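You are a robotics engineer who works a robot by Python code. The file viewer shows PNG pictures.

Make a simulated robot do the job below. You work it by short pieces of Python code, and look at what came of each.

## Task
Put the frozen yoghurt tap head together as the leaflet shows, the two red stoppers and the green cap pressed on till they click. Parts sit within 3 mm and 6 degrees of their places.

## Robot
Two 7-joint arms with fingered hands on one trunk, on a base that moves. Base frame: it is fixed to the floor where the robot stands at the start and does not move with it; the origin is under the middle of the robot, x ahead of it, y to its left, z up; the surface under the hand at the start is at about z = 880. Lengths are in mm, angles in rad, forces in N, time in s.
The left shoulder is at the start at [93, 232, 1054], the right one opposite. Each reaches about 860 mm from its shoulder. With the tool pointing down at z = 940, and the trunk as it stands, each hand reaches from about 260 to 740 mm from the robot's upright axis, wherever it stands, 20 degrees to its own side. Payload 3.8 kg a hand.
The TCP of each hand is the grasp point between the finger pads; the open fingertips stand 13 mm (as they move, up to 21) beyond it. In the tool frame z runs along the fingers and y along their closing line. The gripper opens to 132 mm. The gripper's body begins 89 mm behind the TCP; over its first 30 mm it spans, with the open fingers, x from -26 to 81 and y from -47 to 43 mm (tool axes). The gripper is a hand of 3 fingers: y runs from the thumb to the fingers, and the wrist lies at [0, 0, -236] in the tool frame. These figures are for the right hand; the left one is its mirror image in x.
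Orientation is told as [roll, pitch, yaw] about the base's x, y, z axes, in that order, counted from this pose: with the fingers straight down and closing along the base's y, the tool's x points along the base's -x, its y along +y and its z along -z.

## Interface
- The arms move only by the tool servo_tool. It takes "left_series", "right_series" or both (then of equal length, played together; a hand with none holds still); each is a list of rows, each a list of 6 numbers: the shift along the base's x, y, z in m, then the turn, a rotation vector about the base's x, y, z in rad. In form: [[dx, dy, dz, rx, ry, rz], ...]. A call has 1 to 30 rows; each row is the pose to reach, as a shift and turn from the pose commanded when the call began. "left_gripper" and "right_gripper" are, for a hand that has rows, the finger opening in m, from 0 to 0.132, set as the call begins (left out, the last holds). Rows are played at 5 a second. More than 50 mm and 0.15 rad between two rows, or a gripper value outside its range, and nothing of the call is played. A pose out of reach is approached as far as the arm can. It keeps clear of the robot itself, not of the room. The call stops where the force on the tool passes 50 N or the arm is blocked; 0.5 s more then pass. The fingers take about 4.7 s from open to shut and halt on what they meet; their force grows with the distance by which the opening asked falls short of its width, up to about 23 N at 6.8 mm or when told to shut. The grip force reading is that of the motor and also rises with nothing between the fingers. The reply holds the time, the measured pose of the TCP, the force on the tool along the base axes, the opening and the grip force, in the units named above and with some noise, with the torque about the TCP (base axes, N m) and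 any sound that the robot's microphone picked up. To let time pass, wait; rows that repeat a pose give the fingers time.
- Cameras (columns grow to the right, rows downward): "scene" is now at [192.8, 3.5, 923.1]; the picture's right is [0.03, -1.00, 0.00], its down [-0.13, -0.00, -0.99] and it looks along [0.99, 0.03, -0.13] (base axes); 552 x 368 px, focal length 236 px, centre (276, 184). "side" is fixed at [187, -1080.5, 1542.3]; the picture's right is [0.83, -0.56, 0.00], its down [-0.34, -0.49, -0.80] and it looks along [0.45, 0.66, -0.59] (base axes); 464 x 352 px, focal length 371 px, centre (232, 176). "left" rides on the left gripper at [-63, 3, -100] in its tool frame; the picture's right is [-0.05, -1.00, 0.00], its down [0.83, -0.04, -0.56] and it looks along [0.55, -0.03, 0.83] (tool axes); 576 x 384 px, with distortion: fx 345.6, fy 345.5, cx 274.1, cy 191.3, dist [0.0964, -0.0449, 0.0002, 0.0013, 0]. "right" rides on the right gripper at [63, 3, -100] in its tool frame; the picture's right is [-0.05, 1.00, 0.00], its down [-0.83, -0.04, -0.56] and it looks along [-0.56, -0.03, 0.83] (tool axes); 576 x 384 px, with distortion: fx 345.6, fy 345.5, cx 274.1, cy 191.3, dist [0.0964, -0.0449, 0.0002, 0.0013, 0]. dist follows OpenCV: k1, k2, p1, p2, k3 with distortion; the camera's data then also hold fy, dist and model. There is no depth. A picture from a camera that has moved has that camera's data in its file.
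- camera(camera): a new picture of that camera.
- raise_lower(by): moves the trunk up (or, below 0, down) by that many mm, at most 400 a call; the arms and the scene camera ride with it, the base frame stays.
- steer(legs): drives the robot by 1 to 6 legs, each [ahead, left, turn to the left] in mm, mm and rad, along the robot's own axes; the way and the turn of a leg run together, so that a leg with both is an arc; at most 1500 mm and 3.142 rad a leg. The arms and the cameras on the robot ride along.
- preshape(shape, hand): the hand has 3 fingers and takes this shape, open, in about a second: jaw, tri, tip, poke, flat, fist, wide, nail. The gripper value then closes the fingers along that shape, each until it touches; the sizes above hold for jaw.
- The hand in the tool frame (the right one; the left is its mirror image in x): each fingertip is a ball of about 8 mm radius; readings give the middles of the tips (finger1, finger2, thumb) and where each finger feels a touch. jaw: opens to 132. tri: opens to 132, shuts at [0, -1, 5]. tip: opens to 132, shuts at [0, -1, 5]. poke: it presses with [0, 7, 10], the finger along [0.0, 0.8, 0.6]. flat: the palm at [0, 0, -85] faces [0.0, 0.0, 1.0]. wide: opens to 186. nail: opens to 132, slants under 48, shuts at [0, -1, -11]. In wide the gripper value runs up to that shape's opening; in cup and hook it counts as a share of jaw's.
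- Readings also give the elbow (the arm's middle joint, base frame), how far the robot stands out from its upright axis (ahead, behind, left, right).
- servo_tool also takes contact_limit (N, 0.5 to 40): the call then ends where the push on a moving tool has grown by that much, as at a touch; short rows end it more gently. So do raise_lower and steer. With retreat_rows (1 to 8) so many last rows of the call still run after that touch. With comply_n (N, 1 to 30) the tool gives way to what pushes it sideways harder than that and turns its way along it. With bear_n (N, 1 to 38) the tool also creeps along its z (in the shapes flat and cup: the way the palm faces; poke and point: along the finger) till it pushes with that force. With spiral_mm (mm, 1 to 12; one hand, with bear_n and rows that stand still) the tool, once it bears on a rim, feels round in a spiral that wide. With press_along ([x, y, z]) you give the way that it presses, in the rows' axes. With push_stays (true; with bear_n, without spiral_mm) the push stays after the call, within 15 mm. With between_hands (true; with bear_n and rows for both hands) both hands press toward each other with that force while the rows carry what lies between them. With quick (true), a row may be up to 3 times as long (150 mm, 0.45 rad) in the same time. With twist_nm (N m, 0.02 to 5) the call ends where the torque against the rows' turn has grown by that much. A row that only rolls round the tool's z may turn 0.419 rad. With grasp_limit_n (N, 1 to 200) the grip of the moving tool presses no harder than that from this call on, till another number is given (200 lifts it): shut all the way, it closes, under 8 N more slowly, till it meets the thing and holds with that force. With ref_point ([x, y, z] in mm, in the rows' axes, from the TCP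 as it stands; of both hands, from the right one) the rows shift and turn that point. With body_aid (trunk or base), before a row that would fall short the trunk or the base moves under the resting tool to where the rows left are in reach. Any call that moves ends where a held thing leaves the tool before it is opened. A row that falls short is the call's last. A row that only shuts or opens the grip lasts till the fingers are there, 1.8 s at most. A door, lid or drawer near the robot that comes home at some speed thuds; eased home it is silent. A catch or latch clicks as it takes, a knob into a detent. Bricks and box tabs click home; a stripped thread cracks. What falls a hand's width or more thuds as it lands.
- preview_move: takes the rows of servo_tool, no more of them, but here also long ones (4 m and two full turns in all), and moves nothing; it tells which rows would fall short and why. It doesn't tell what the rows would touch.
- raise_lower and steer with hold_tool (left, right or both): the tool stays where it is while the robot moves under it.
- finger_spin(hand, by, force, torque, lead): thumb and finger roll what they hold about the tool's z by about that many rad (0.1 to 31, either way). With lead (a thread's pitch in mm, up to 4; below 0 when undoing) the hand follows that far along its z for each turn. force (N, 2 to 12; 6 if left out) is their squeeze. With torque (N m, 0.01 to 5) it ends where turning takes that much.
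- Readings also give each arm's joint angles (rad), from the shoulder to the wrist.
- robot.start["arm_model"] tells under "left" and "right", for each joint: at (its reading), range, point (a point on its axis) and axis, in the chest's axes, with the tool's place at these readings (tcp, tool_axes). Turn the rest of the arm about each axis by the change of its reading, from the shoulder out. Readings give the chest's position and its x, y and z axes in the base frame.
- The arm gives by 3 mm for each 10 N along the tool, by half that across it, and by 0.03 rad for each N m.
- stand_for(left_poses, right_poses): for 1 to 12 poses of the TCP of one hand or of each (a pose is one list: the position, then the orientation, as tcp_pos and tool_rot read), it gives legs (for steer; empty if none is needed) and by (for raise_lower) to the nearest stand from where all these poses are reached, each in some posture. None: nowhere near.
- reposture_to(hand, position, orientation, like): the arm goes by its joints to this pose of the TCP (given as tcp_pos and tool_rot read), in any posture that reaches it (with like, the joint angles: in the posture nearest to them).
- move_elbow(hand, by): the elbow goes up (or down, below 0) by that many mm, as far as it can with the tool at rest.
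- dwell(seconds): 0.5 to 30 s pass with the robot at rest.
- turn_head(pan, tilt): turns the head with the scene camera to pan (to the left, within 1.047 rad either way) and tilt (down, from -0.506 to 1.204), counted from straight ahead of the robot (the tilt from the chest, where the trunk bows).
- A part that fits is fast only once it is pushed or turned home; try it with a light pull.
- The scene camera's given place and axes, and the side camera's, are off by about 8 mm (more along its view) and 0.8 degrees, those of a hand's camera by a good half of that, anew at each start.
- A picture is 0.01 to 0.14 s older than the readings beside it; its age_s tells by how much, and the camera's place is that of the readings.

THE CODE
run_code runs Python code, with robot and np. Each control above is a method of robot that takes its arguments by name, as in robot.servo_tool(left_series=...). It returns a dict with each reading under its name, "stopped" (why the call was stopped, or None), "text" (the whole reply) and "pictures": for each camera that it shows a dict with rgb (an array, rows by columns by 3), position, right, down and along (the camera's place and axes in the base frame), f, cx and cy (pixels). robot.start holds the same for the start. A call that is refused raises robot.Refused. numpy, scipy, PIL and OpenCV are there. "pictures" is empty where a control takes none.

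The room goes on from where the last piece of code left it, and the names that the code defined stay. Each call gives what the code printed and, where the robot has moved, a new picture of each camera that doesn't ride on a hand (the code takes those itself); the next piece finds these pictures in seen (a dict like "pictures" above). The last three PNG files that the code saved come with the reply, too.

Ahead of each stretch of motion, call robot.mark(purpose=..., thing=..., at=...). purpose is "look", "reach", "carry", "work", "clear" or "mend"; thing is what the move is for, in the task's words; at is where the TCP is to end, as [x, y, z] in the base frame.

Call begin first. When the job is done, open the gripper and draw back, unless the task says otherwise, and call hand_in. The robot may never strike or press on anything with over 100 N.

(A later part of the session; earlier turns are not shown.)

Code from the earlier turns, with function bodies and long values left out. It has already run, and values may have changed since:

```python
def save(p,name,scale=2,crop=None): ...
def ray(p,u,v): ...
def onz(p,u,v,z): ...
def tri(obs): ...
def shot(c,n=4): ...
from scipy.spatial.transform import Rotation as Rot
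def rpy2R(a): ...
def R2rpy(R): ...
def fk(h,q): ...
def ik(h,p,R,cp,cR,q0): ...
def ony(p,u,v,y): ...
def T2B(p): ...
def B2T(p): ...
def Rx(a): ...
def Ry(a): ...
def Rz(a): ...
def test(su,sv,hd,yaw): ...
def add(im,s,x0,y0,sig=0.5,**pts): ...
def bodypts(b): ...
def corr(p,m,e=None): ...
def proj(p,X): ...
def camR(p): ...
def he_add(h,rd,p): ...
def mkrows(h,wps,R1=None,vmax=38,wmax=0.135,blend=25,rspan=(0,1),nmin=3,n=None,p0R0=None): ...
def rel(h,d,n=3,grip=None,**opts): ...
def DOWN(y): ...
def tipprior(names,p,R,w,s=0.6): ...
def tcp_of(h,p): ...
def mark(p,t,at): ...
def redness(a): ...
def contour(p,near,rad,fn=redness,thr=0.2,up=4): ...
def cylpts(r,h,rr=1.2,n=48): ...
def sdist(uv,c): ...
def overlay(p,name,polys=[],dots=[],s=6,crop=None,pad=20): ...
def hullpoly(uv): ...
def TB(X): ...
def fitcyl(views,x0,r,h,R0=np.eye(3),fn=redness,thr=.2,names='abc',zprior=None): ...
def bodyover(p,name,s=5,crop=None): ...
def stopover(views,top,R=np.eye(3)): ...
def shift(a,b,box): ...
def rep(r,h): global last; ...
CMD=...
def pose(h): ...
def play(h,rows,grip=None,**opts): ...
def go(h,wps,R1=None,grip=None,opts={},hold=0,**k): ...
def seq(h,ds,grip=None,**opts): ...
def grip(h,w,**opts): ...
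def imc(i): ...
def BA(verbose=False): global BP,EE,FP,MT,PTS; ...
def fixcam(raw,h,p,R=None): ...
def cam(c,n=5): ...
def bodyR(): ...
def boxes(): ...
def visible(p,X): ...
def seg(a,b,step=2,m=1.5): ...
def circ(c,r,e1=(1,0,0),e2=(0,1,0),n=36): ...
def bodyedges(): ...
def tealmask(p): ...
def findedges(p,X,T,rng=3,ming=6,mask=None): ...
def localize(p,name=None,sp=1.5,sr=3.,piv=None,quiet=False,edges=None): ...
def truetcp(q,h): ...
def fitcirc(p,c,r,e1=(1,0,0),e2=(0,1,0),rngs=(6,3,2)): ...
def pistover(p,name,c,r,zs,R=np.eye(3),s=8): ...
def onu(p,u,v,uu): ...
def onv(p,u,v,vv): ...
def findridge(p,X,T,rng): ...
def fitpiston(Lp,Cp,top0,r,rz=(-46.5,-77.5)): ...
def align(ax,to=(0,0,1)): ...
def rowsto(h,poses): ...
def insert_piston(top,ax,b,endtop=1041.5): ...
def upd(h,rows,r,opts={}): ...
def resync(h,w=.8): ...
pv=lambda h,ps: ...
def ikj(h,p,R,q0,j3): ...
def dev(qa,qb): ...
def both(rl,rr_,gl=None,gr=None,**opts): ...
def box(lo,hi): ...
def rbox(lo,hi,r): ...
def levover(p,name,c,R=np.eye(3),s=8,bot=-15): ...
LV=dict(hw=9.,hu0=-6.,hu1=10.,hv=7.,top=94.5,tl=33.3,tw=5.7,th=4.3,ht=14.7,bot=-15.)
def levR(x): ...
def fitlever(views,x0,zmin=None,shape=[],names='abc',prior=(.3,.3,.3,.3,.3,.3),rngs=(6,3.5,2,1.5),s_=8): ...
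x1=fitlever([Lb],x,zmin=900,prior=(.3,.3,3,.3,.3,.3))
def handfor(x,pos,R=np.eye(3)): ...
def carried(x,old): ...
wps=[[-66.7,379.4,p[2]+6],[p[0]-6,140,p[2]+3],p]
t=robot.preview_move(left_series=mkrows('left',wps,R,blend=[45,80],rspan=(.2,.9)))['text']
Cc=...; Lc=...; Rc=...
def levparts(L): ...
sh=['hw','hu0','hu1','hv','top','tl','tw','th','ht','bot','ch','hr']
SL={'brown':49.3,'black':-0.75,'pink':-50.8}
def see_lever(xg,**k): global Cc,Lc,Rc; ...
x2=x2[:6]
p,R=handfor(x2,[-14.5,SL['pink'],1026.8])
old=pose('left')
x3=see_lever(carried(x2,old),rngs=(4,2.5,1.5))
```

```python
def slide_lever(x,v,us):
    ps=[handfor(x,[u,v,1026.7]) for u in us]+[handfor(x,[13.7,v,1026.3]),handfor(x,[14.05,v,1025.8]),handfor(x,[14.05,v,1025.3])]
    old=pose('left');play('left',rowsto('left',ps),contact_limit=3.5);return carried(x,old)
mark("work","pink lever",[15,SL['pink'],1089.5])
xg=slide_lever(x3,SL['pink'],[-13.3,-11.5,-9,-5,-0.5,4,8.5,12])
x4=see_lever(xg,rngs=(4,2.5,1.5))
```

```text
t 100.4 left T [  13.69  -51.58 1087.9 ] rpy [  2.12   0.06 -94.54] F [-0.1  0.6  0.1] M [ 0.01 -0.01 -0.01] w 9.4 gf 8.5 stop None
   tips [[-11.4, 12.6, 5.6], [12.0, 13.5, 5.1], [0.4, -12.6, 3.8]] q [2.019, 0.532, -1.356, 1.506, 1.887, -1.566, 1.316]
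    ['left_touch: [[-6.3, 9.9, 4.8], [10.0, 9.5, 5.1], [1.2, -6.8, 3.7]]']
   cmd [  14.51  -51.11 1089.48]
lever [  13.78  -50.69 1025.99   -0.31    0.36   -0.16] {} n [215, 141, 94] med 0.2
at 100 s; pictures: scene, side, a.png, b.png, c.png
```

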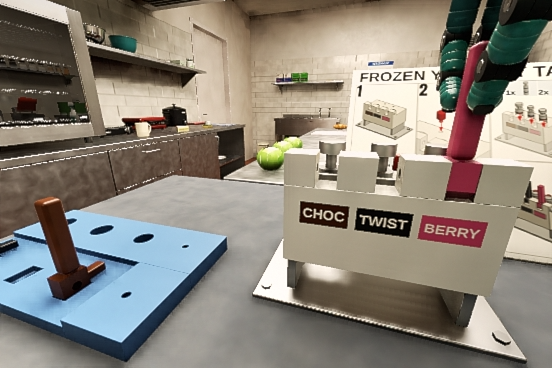

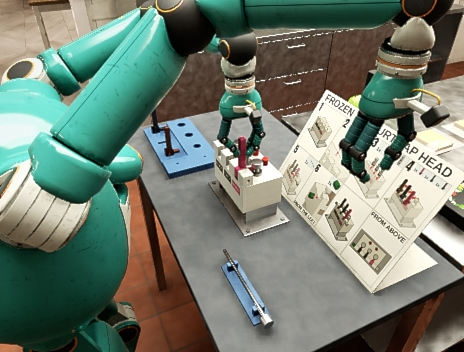

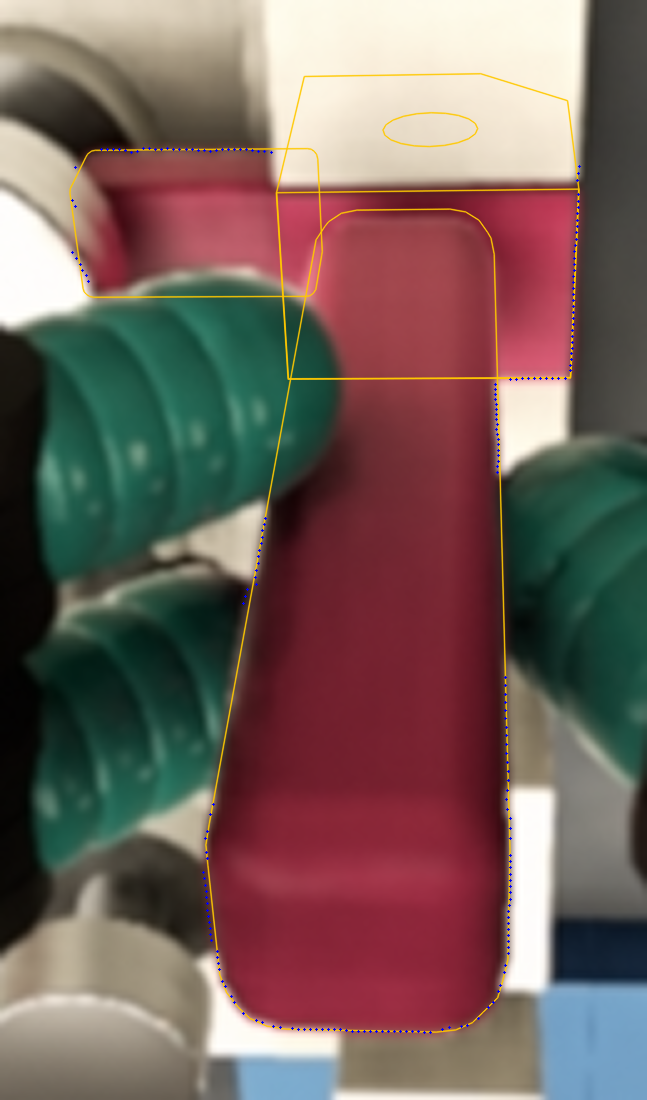

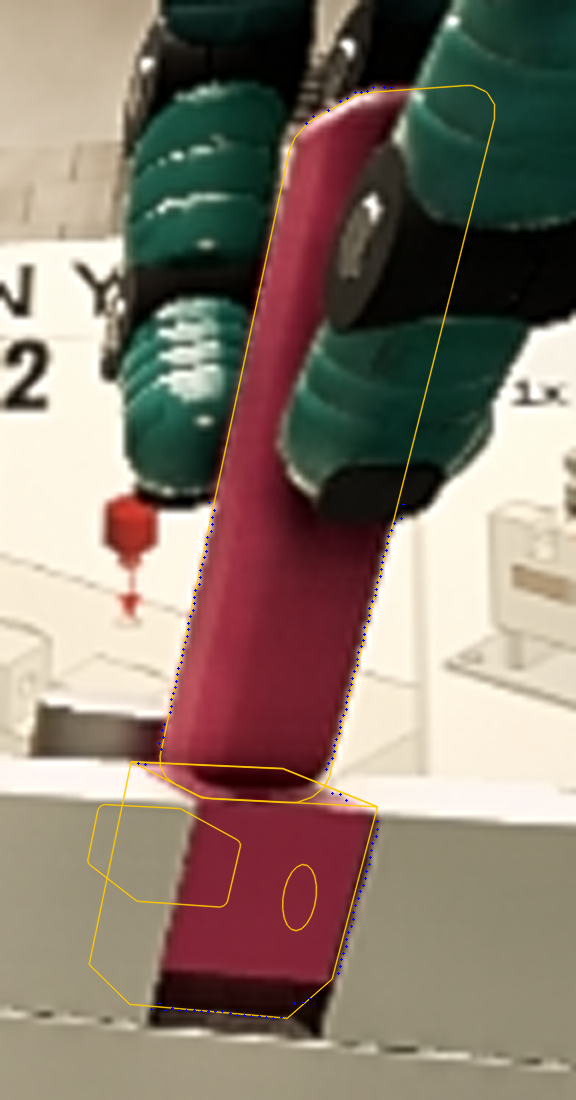

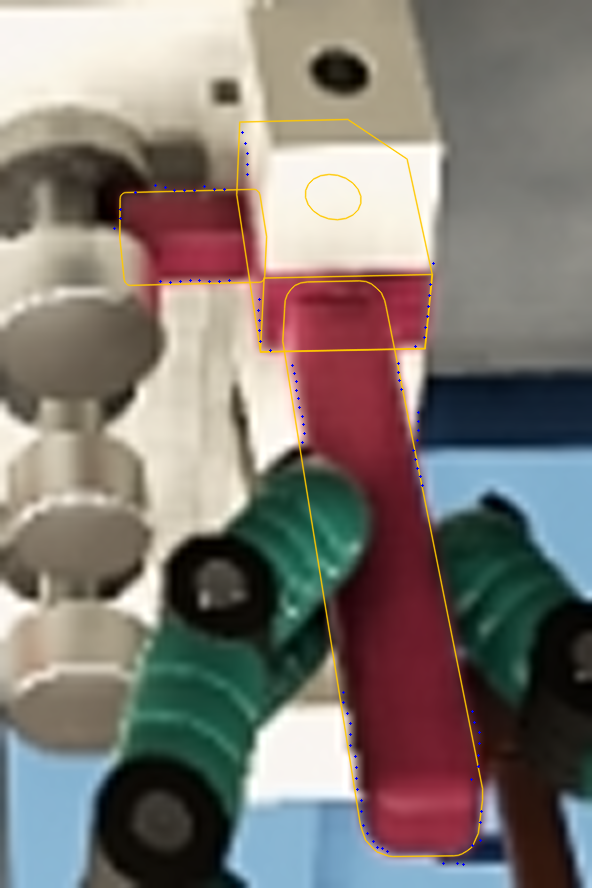

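```python
mark("clear","pink lever",[14.5,-51,1145])
grip('left',29);resync('left')
x5=see_lever(x4,rngs=(4,2.5,1.5),names='a')
```

```text
t 101.6 left T [  14.43  -51.15 1087.7 ] rpy [  2.12   0.06 -94.54] F [-0.6 -0.3 -0.5] M [-0.01  0.04  0.  ] w 27.8 gf 0.0 stop None
   tips [[-11.6, 23.2, 5.8], [11.6, 23.0, 5.8], [0.4, -23.2, 4.8]] q [2.018, 0.532, -1.356, 1.506, 1.887, -1.564, 1.316]
    ['left_mean force: [-0.19, 0.03, 0.5]', 'right_mean force: [-0.2, 0.0, -0.15]']
   cmd [  14.51  -51.11 1089.48]
loc n 322 med 0.29 dpos [ 0.22  0.01 -1.61] drot mrad [-0.9 -0.5 -1.8]
true [  14.893  -51.19  1087.813] [  1.969  -0.092 -94.525]
lever [  13.69  -50.73 1026.08   -0.17    0.31   -0.17] {} n [316, 163, 135] med 0.25
at 102 s; pictures: scene, side, a.png
```

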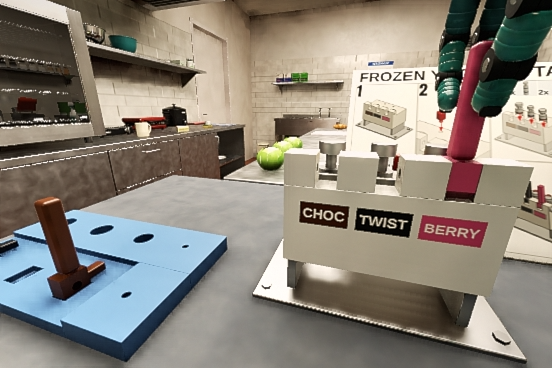

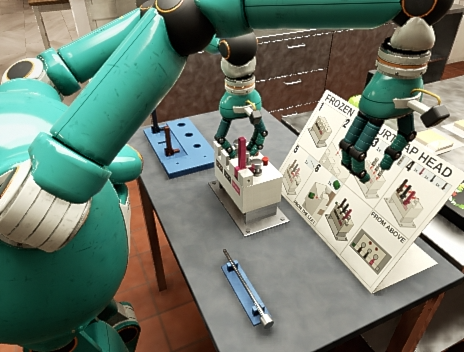

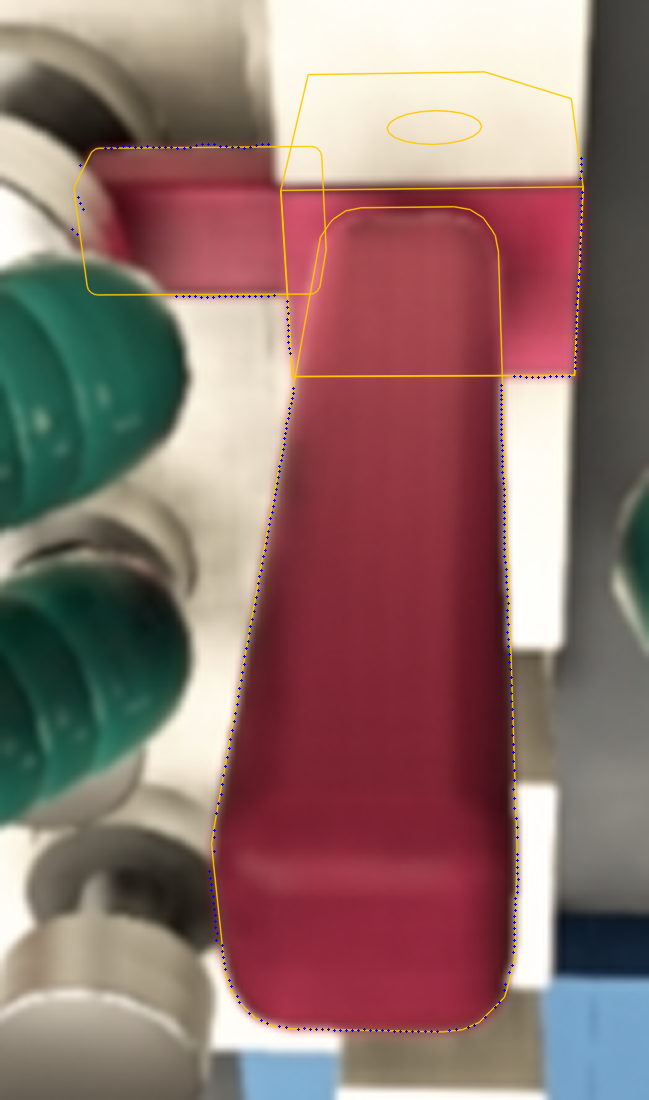

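```python
tg=[-67.1,458.6,967]
mark("reach","black lever",tg)
c=CMD['left'][0]
go('left',[[c[0],c[1]+110,1100],[tg[0],tg[1],1048],tg],DOWN(-90),grip=30,blend=[60,34],rspan=(.1,.7),vmax=42)
La=cam('left')
x=fitlever([La],[-68.6,459.2,902.5,0,0,0],zmin=898,prior=(.3,.3,3,10,3,.3));print(x[:3]+levR(x)@[2,0,60]-CMD['left'][0])
```

```text
t 105.8 left T [-67.24 459.96 966.8 ] rpy [  0.11   0.23 -90.18] F [-0.3  0.1 -0.4] M [0.03 0.01 0.01] w 27.7 gf 0.1 stop None
   tips [[-11.6, 23.2, 5.8], [11.6, 23.0, 5.8], [-0.7, -24.3, 4.2]] q [1.386, 1.888, -1.429, 2.021, 1.768, -1.283, 0.41]
   cmd [-67.1 458.6 967. ]
lever [-67.68 458.67 901.37  -0.49   0.04   0.02] {} n [327] med 0.12
[ 1.467  0.585 -5.634]
at 106 s; pictures: scene, side, a.png
```

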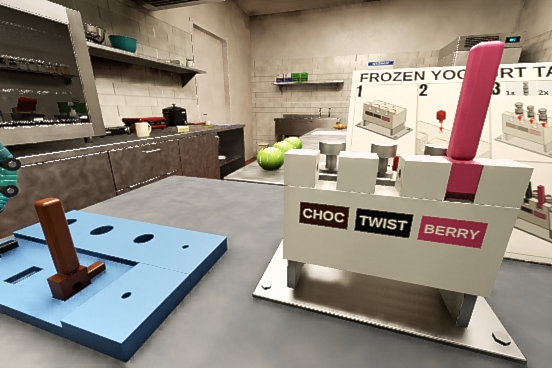

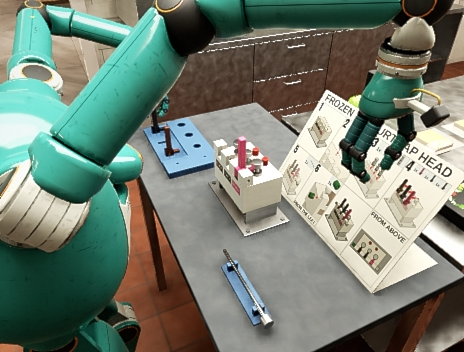

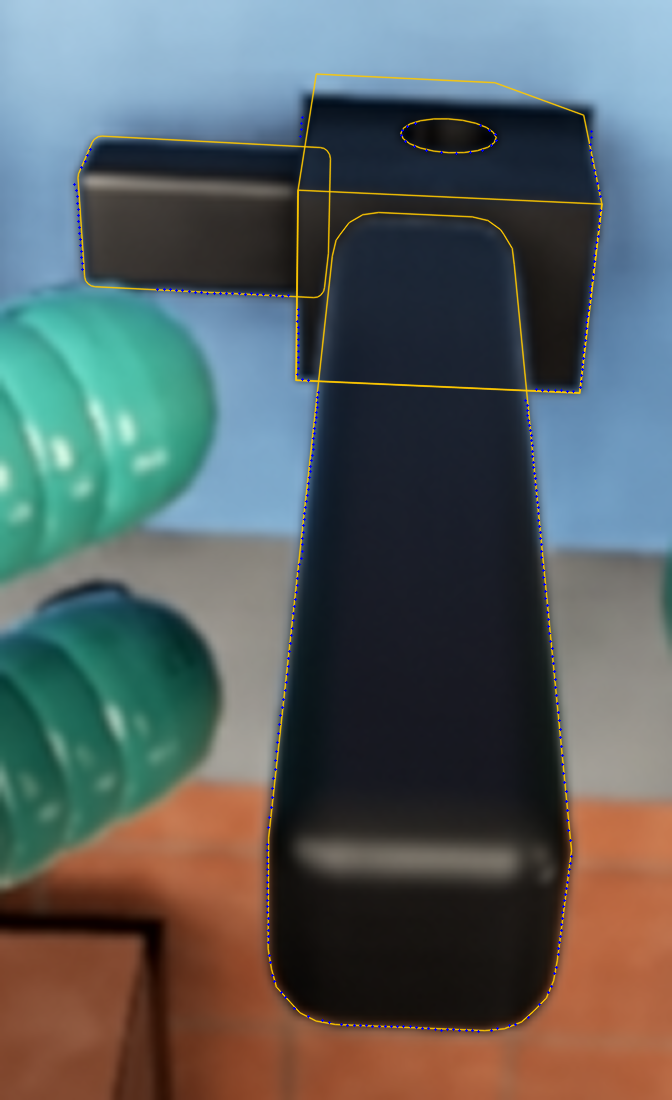

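```python
grip('left',0,grasp_limit_n=12)
Lb=cam('left');x1=fitlever([Lb],x,zmin=900,prior=(.3,.3,3,.3,.3,.3))
if abs(x1[5])<8 and last['left_grip_width']>7:
    p,R=handfor(x1,[-41,SL['black'],1027]);c=CMD['left'][0]
    mark("carry","black lever",[15,SL['black'],1090])
    old=pose('left');go('left',[[c[0],c[1],p[2]+8],[p[0]-6,140,p[2]+3],p],R,blend=[90,80],rspan=(.2,.9),vmax=42)
    x2=see_lever(carried(x1,old),rngs=(7,5,3.5,2,1.5))
```

```text
t 107.1 left T [-67.45 460.03 966.9 ] rpy [  0.11   0.23 -90.18] F [-0.   0.3 -0.9] M [-0.02 -0.01  0.01] w 10.6 gf 11.8 stop None
   tips [[-12.5, 13.5, 5.9], [12.2, 13.1, 5.4], [0.8, -13.8, 3.2]] q [1.386, 1.888, -1.429, 2.021, 1.768, -1.283, 0.41]
    ['left_mean force: [0.05, 0.06, 0.13]', 'left_touch: [[-8.0, 8.6, 4.5], [8.3, 8.4, 5.1], [-0.2, -6.8, 4.0]]', 'right_mean force: [0.0, 0.05, 0.03]']
   cmd [-67.1 458.6 967. ]
lever [-68.88 458.47 902.51  -0.2    0.37   0.45] {} n [204] med 0.12
t 111.1 left T [ -40.41   -0.65 1091.9 ] rpy [  0.46   0.46 -90.76] F [-0.1  0.4 -0.7] M [-0.    0.03  0.04] w 10.6 gf 11.2 stop None
   tips [[-12.5, 13.5, 5.9], [12.2, 13.1, 5.4], [0.8, -13.8, 3.2]] q [2.005, 0.709, -1.326, 1.81, 1.943, -1.557, 1.511]
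    ['left_touch: [[-7.7, 9.1, 4.6], [8.1, 9.7, 4.5], [0.3, -7.2, 4.3]]']
   cmd [ -39.63   -0.86 1091.5 ]
lever [ -41.42   -0.66 1026.5     0.18    0.04   -0.2 ] {} n [297, 181, 110] med 0.15
at 111 s; pictures: scene, side, a.png, b.png, c.png
```

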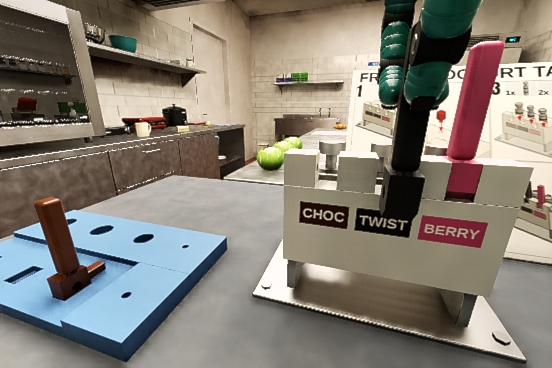

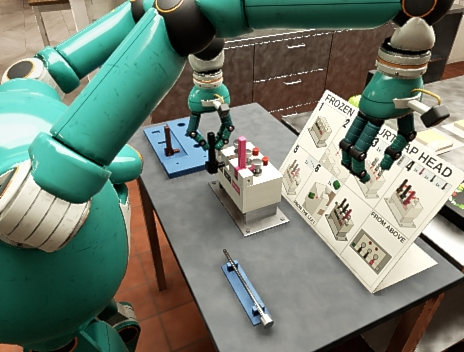

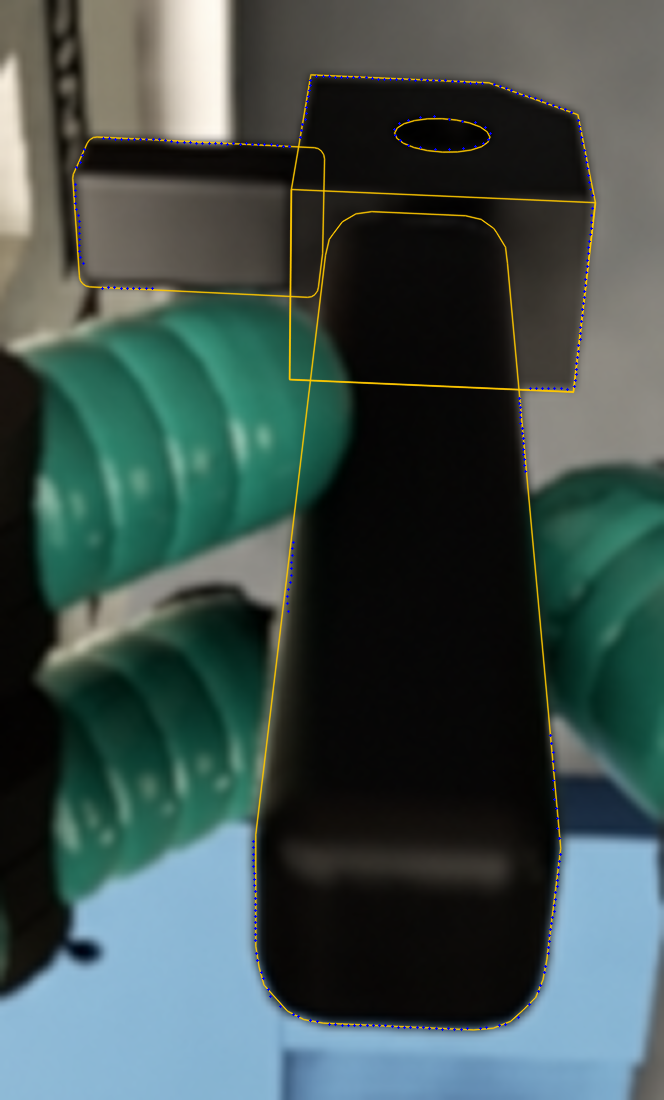

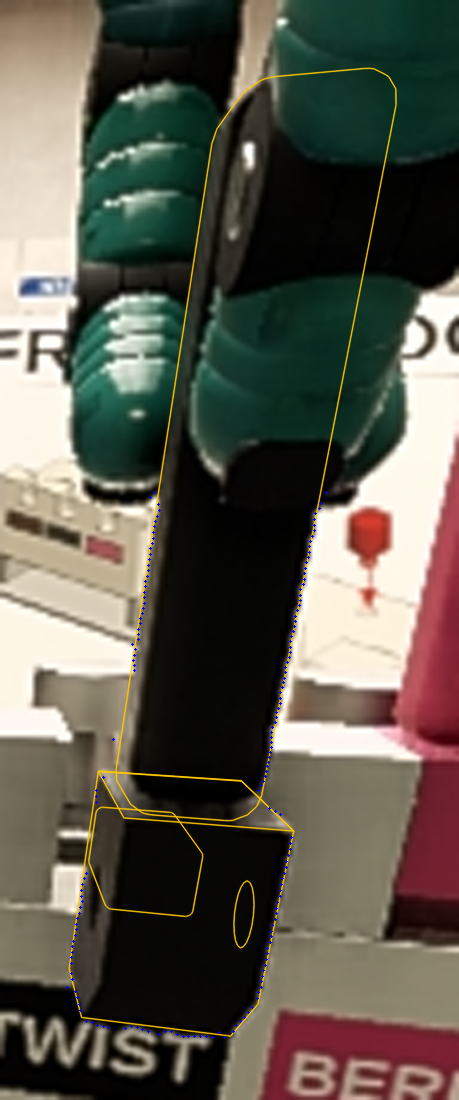

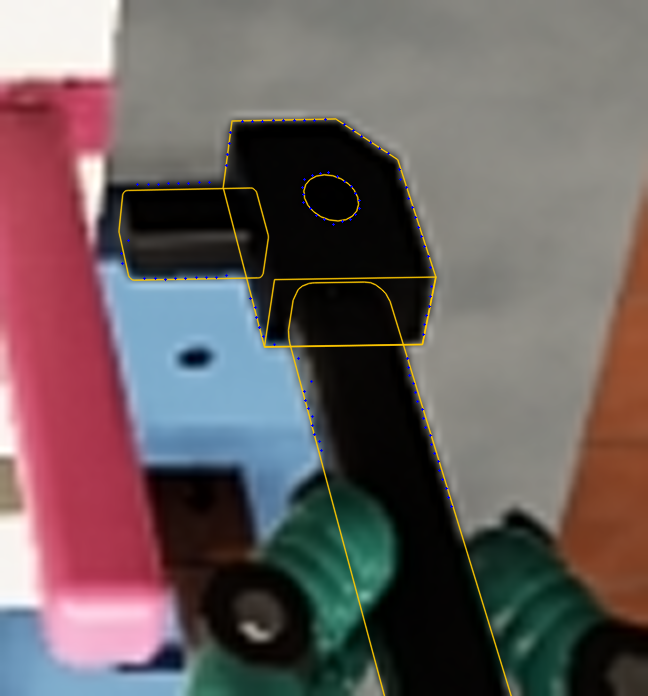

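```python
def slide_lever(x,v,us):
    ps=[handfor(x,[u,v,1026.8]) for u in us]+[handfor(x,[13.8,v,1026.4]),handfor(x,[14.2,v,1025.9]),handfor(x,[14.2,v,1025.4])]
    old=pose('left');play('left',rowsto('left',ps),contact_limit=3.5);return carried(x,old)
US=[-39,-35,-30.2,-25.4,-20.6,-16,-12,-8.5,-4.5,0,4.5,8.5,12]
mark("work","black lever",[15.5,SL['black'],1090.5])
xg=slide_lever(x2,SL['black'],US)
x4=see_lever(xg,rngs=(4,2.5,1.5),names='a');save(Lc,'b.png',2.4)
```

```text
t 114.6 left T [  14.88   -0.54 1090.6 ] rpy [  0.46   0.46 -90.76] F [-0.3  1.1 -0.2] M [-0.05 -0.01  0.  ] w 10.7 gf 11.8 stop None
   tips [[-12.5, 13.5, 5.9], [12.2, 13.1, 5.4], [0.8, -13.8, 3.2]] q [1.976, 0.665, -1.342, 1.602, 1.902, -1.595, 1.344]
    ['left_touch: [[-7.6, 8.4, 4.5], [8.3, 9.2, 5.0], [0.0, -7.0, 3.4]]']
   cmd [  15.95   -0.74 1090.4 ]
lever [  13.87   -1.02 1026.42   -0.46    0.3     0.16] {} n [228, 120, 55] med 0.21
at 115 s; pictures: scene, side, a.png, b.png
```

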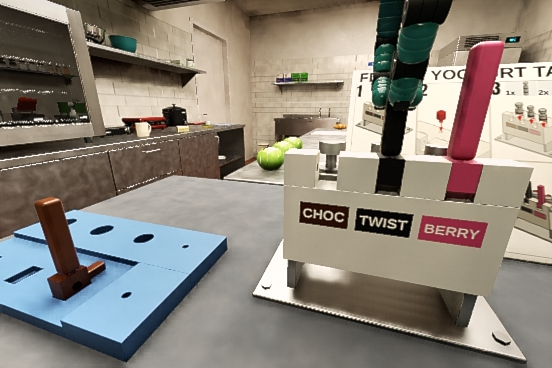

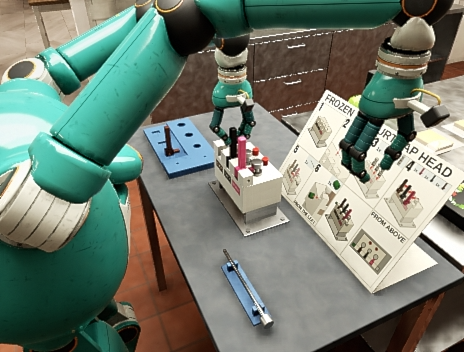

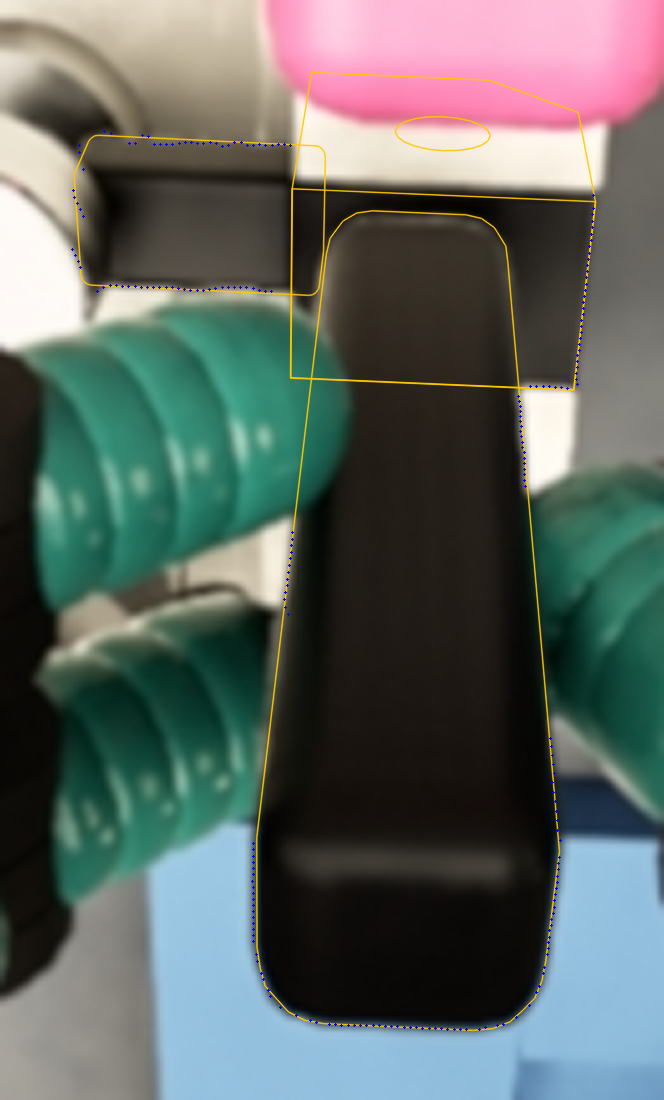

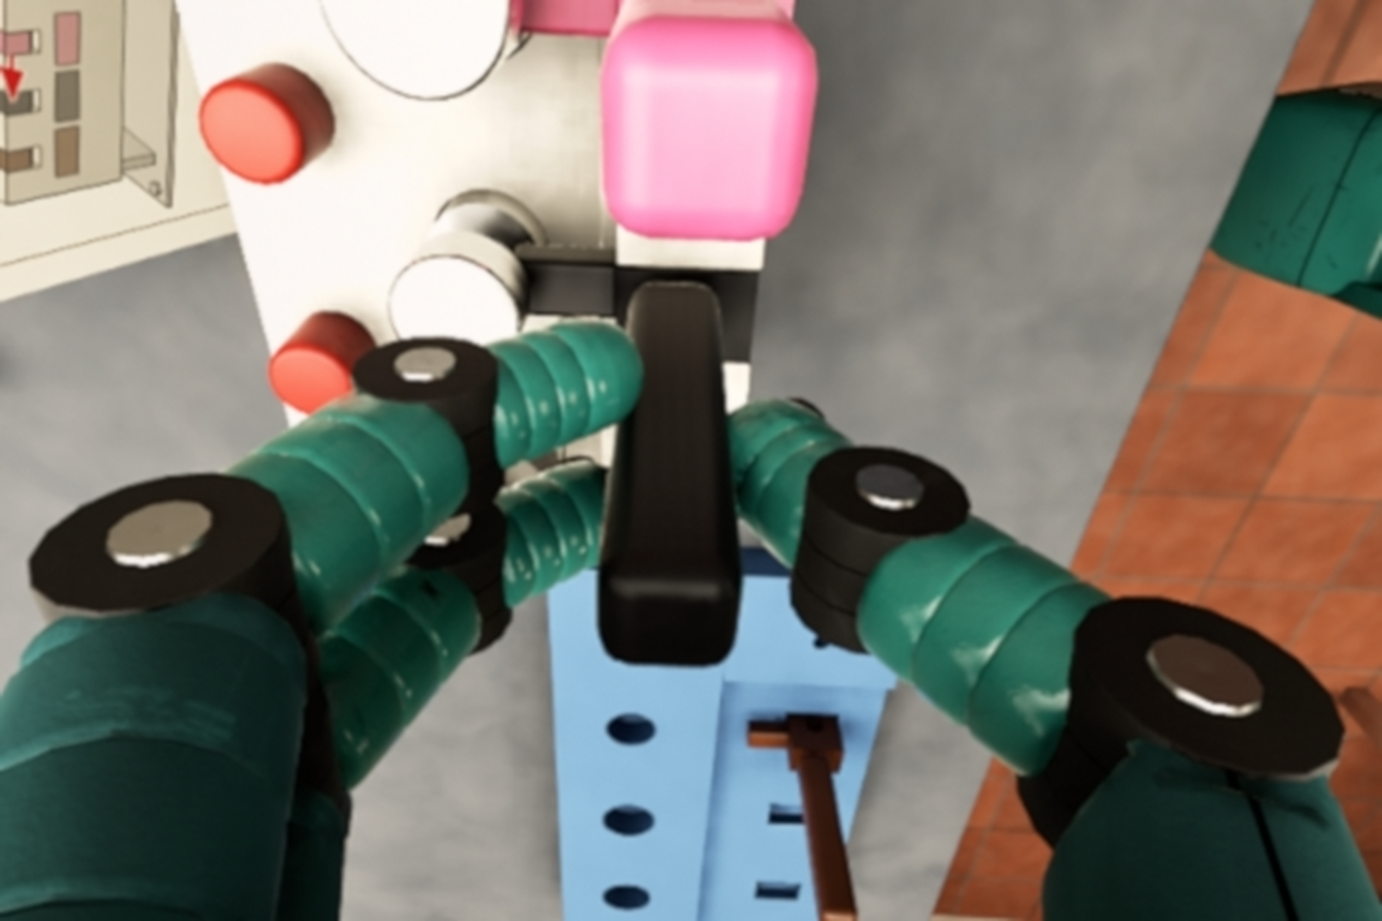

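```python
mark("clear","black lever",[16,100,1100])
grip('left',29);resync('left')
x5=see_lever(x4,rngs=(4,2.5,1.5),names='a')
if abs(x5[0]-13.9)<.6:
    tg=[-67.6,298.5,967]
    mark("reach","brown lever",tg)
    c=CMD['left'][0]
    go('left',[[c[0],c[1]+90,1100],[tg[0],tg[1],1052],tg],DOWN(-90),grip=30,blend=[45,36],rspan=(.1,.7))
    La=cam('left')
    x=fitlever([La],[-68.8,299.2,902.2,0,0,0],zmin=898,prior=(.3,.3,3,10,3,.3),names='b');print(x[:3]+levR(x)@[2,0,60]-CMD['left'][0])
```

```text
t 115.8 left T [  14.78   -0.55 1090.8 ] rpy [  0.46   0.46 -90.76] F [ 0.4  0.5 -0.7] M [ 0.01 -0.04 -0.05] w 28.6 gf 0.0 stop None
   tips [[-11.3, 22.7, 4.8], [12.1, 22.9, 5.5], [-0.2, -23.5, 3.9]] q [1.976, 0.665, -1.342, 1.602, 1.902, -1.595, 1.346]
    ['left_mean force: [-0.15, 0.01, 0.32]', 'right_mean force: [-0.01, -0.01, -0.12]']
   cmd [  15.95   -0.74 1090.4 ]
loc n 109 med 0.42 dpos [ 0.1  -0.39  0.03] drot mrad [ 1.7  0.7 -1.5]
true [  16.082   -0.973 1090.546] [  0.362   0.122 -90.338]
lever [  14.24   -0.98 1025.69   -0.63    0.23    0.27] {} n [332, 112, 69] med 0.22
t 119.1 left T [-68.56 298.69 967.7 ] rpy [  0.23   0.23 -90.18] F [ 0.7 -0.5 -0.7] M [-0.05  0.03  0.  ] w 28.8 gf 0.0 stop None
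   tips [[-11.3, 22.7, 4.8], [12.1, 22.9, 5.5], [-0.2, -23.5, 3.9]] q [1.555, 1.597, -1.436, 2.279, 1.688, -1.337, 0.995]
   cmd [-67.6 298.5 967. ]
lever [-68.1  299.13 902.54  -0.24   0.14   0.21] {} n [362] med 0.12
[ 1.638  0.888 -4.462]
at 119 s; pictures: scene, side, a.png, b.png
```

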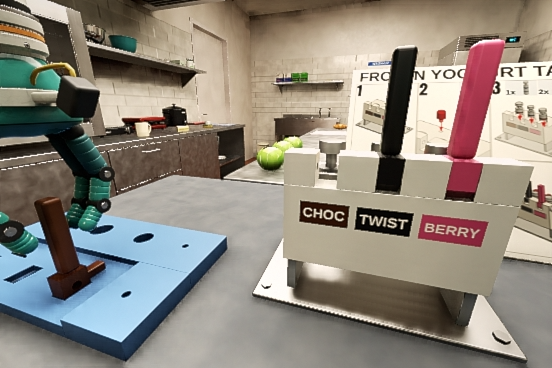

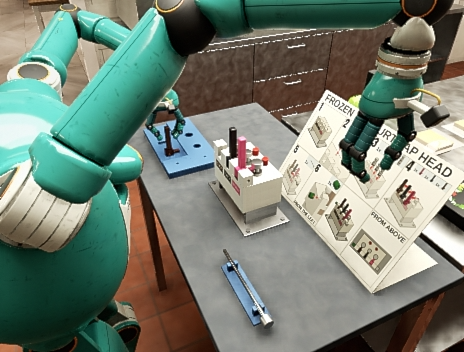

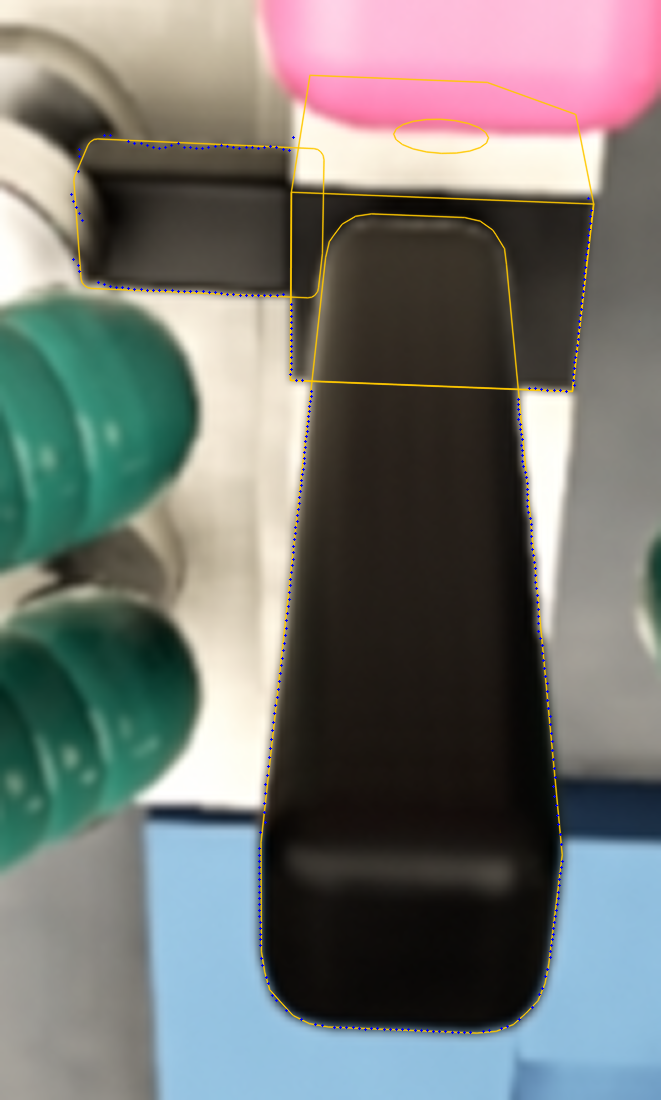

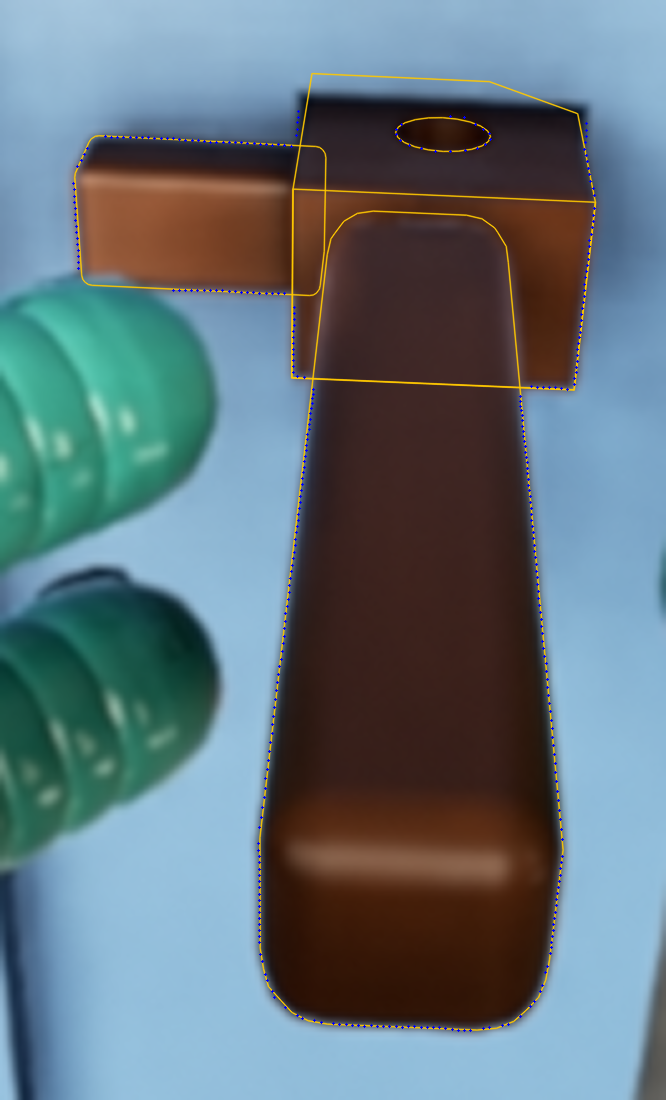

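```python
grip('left',0,grasp_limit_n=12)
Lb=cam('left');x1=fitlever([Lb],x,zmin=900,prior=(.3,.3,3,.3,.3,.3))
if abs(x1[5])<8 and last['left_grip_width']>7:
    p,R=handfor(x1,[-41,SL['brown'],1027.2]);c=CMD['left'][0]
    mark("carry","brown lever",[15,SL['brown'],1090])
    old=pose('left');go('left',[[c[0],c[1],p[2]+2],p],R,blend=[95],rspan=(.2,.9))
    x2=see_lever(carried(x1,old),rngs=(7,5,3.5,2,1.5))
```

```text
t 120.5 left T [-66.63 299.91 967.1 ] rpy [  0.23   0.23 -90.18] F [-0.2  0.4  1.2] M [ 0.01 -0.01  0.  ] w 10.8 gf 12.1 stop None
   tips [[-12.1, 13.6, 5.2], [11.9, 13.9, 5.7], [0.1, -12.3, 4.1]] q [1.555, 1.599, -1.436, 2.279, 1.688, -1.339, 0.993]
    ['left_mean force: [-0.05, -0.3, 0.15]', 'left_touch: [[-7.2, 8.8, 4.3], [8.2, 9.0, 4.4], [-0.2, -6.5, 3.7]]', 'right_mean force: [0.0, -0.13, 0.01]']
   cmd [-67.6 298.5 967. ]
lever [-69.33 297.95 902.9   -0.78   0.56   1.26] {} n [226] med 0.12
t 123.2 left T [ -40.85   48.51 1091.3 ] rpy [  0.4    1.09 -91.56] F [ 0.1 -0.3 -0.9] M [-0.01 -0.01  0.01] w 10.4 gf 11.9 stop None
   tips [[-12.1, 13.6, 5.2], [11.9, 13.9, 5.7], [0.1, -12.3, 4.1]] q [1.97, 0.853, -1.316, 1.92, 1.946, -1.573, 1.459]
    ['left_touch: [[-6.3, 9.1, 5.0], [8.9, 9.1, 5.2], [0.5, -7.5, 4.3]]']
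   cmd [ -39.88   48.94 1091.32]
lever [ -42.32   49.86 1026.37   -0.05    0.55    0.12] {} n [295, 168, 106] med 0.25
at 123 s; pictures: scene, side, a.png, b.png, c.png
```

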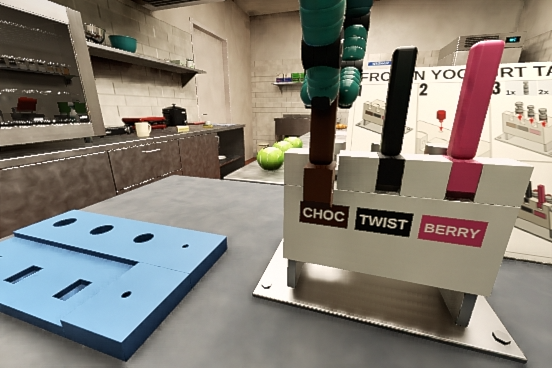

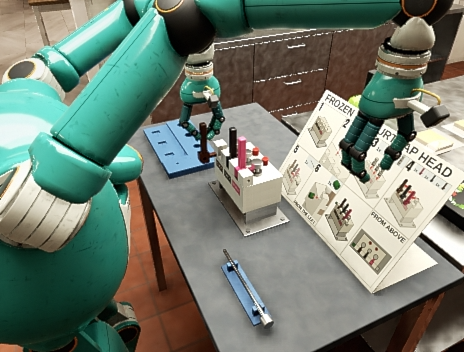

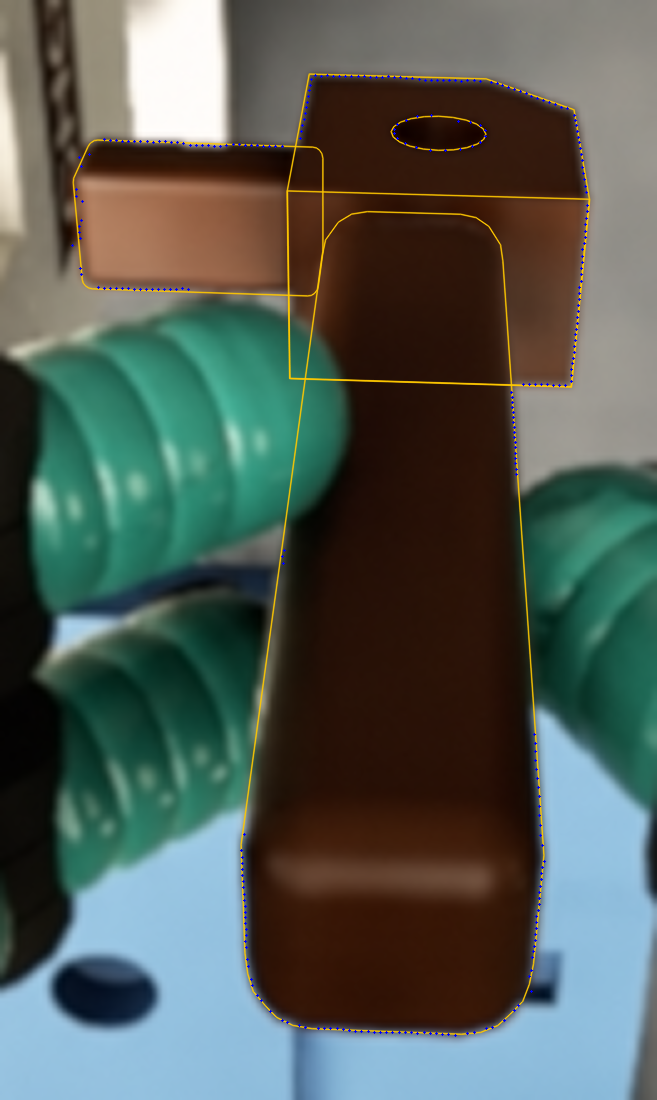

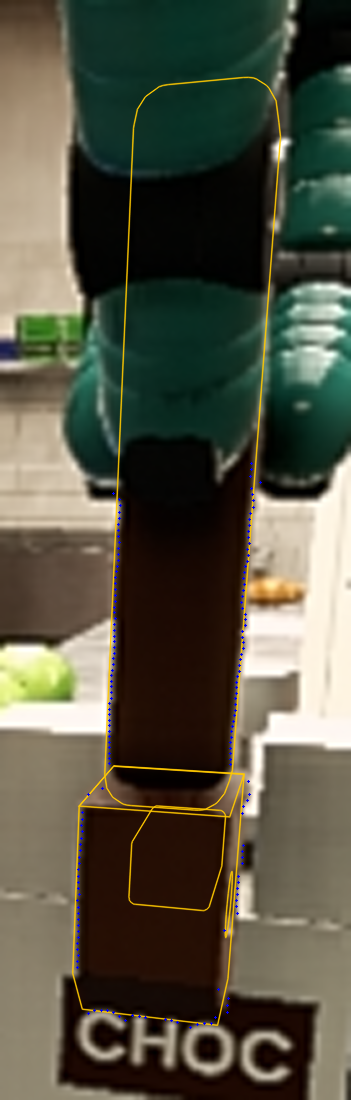

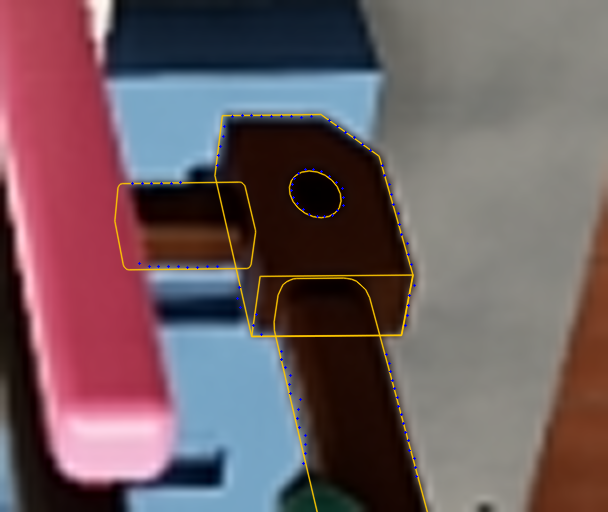

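```python
x2[1]=49.65
mark("work","brown lever",[15.5,SL['brown'],1090.5])
xg=slide_lever(x2,SL['brown'],US)
x4=see_lever(xg,rngs=(4,2.5,1.5),names='a');save(Lc,'b.png',2.4)
```

```text
t 126.6 left T [  14.36   48.51 1090.3 ] rpy [  0.86   1.15 -91.44] F [-0.2 -1.3 -0.2] M [-0.01  0.03  0.02] w 10.2 gf 12.5 stop None
   tips [[-12.1, 13.6, 5.2], [11.9, 13.9, 5.7], [0.1, -12.3, 4.1]] q [1.953, 0.801, -1.351, 1.714, 1.902, -1.595, 1.299]
    ['left_touch: [[-7.0, 9.4, 5.1], [9.4, 8.9, 4.9], [0.1, -6.6, 4.4]]']
   cmd [  16.02   48.52 1090.37]
lever [  15.68   49.52 1024.5     0.46   -0.2    -0.35] {} n [210, 107, 40] med 0.25
at 127 s; pictures: scene, side, a.png, b.png
```

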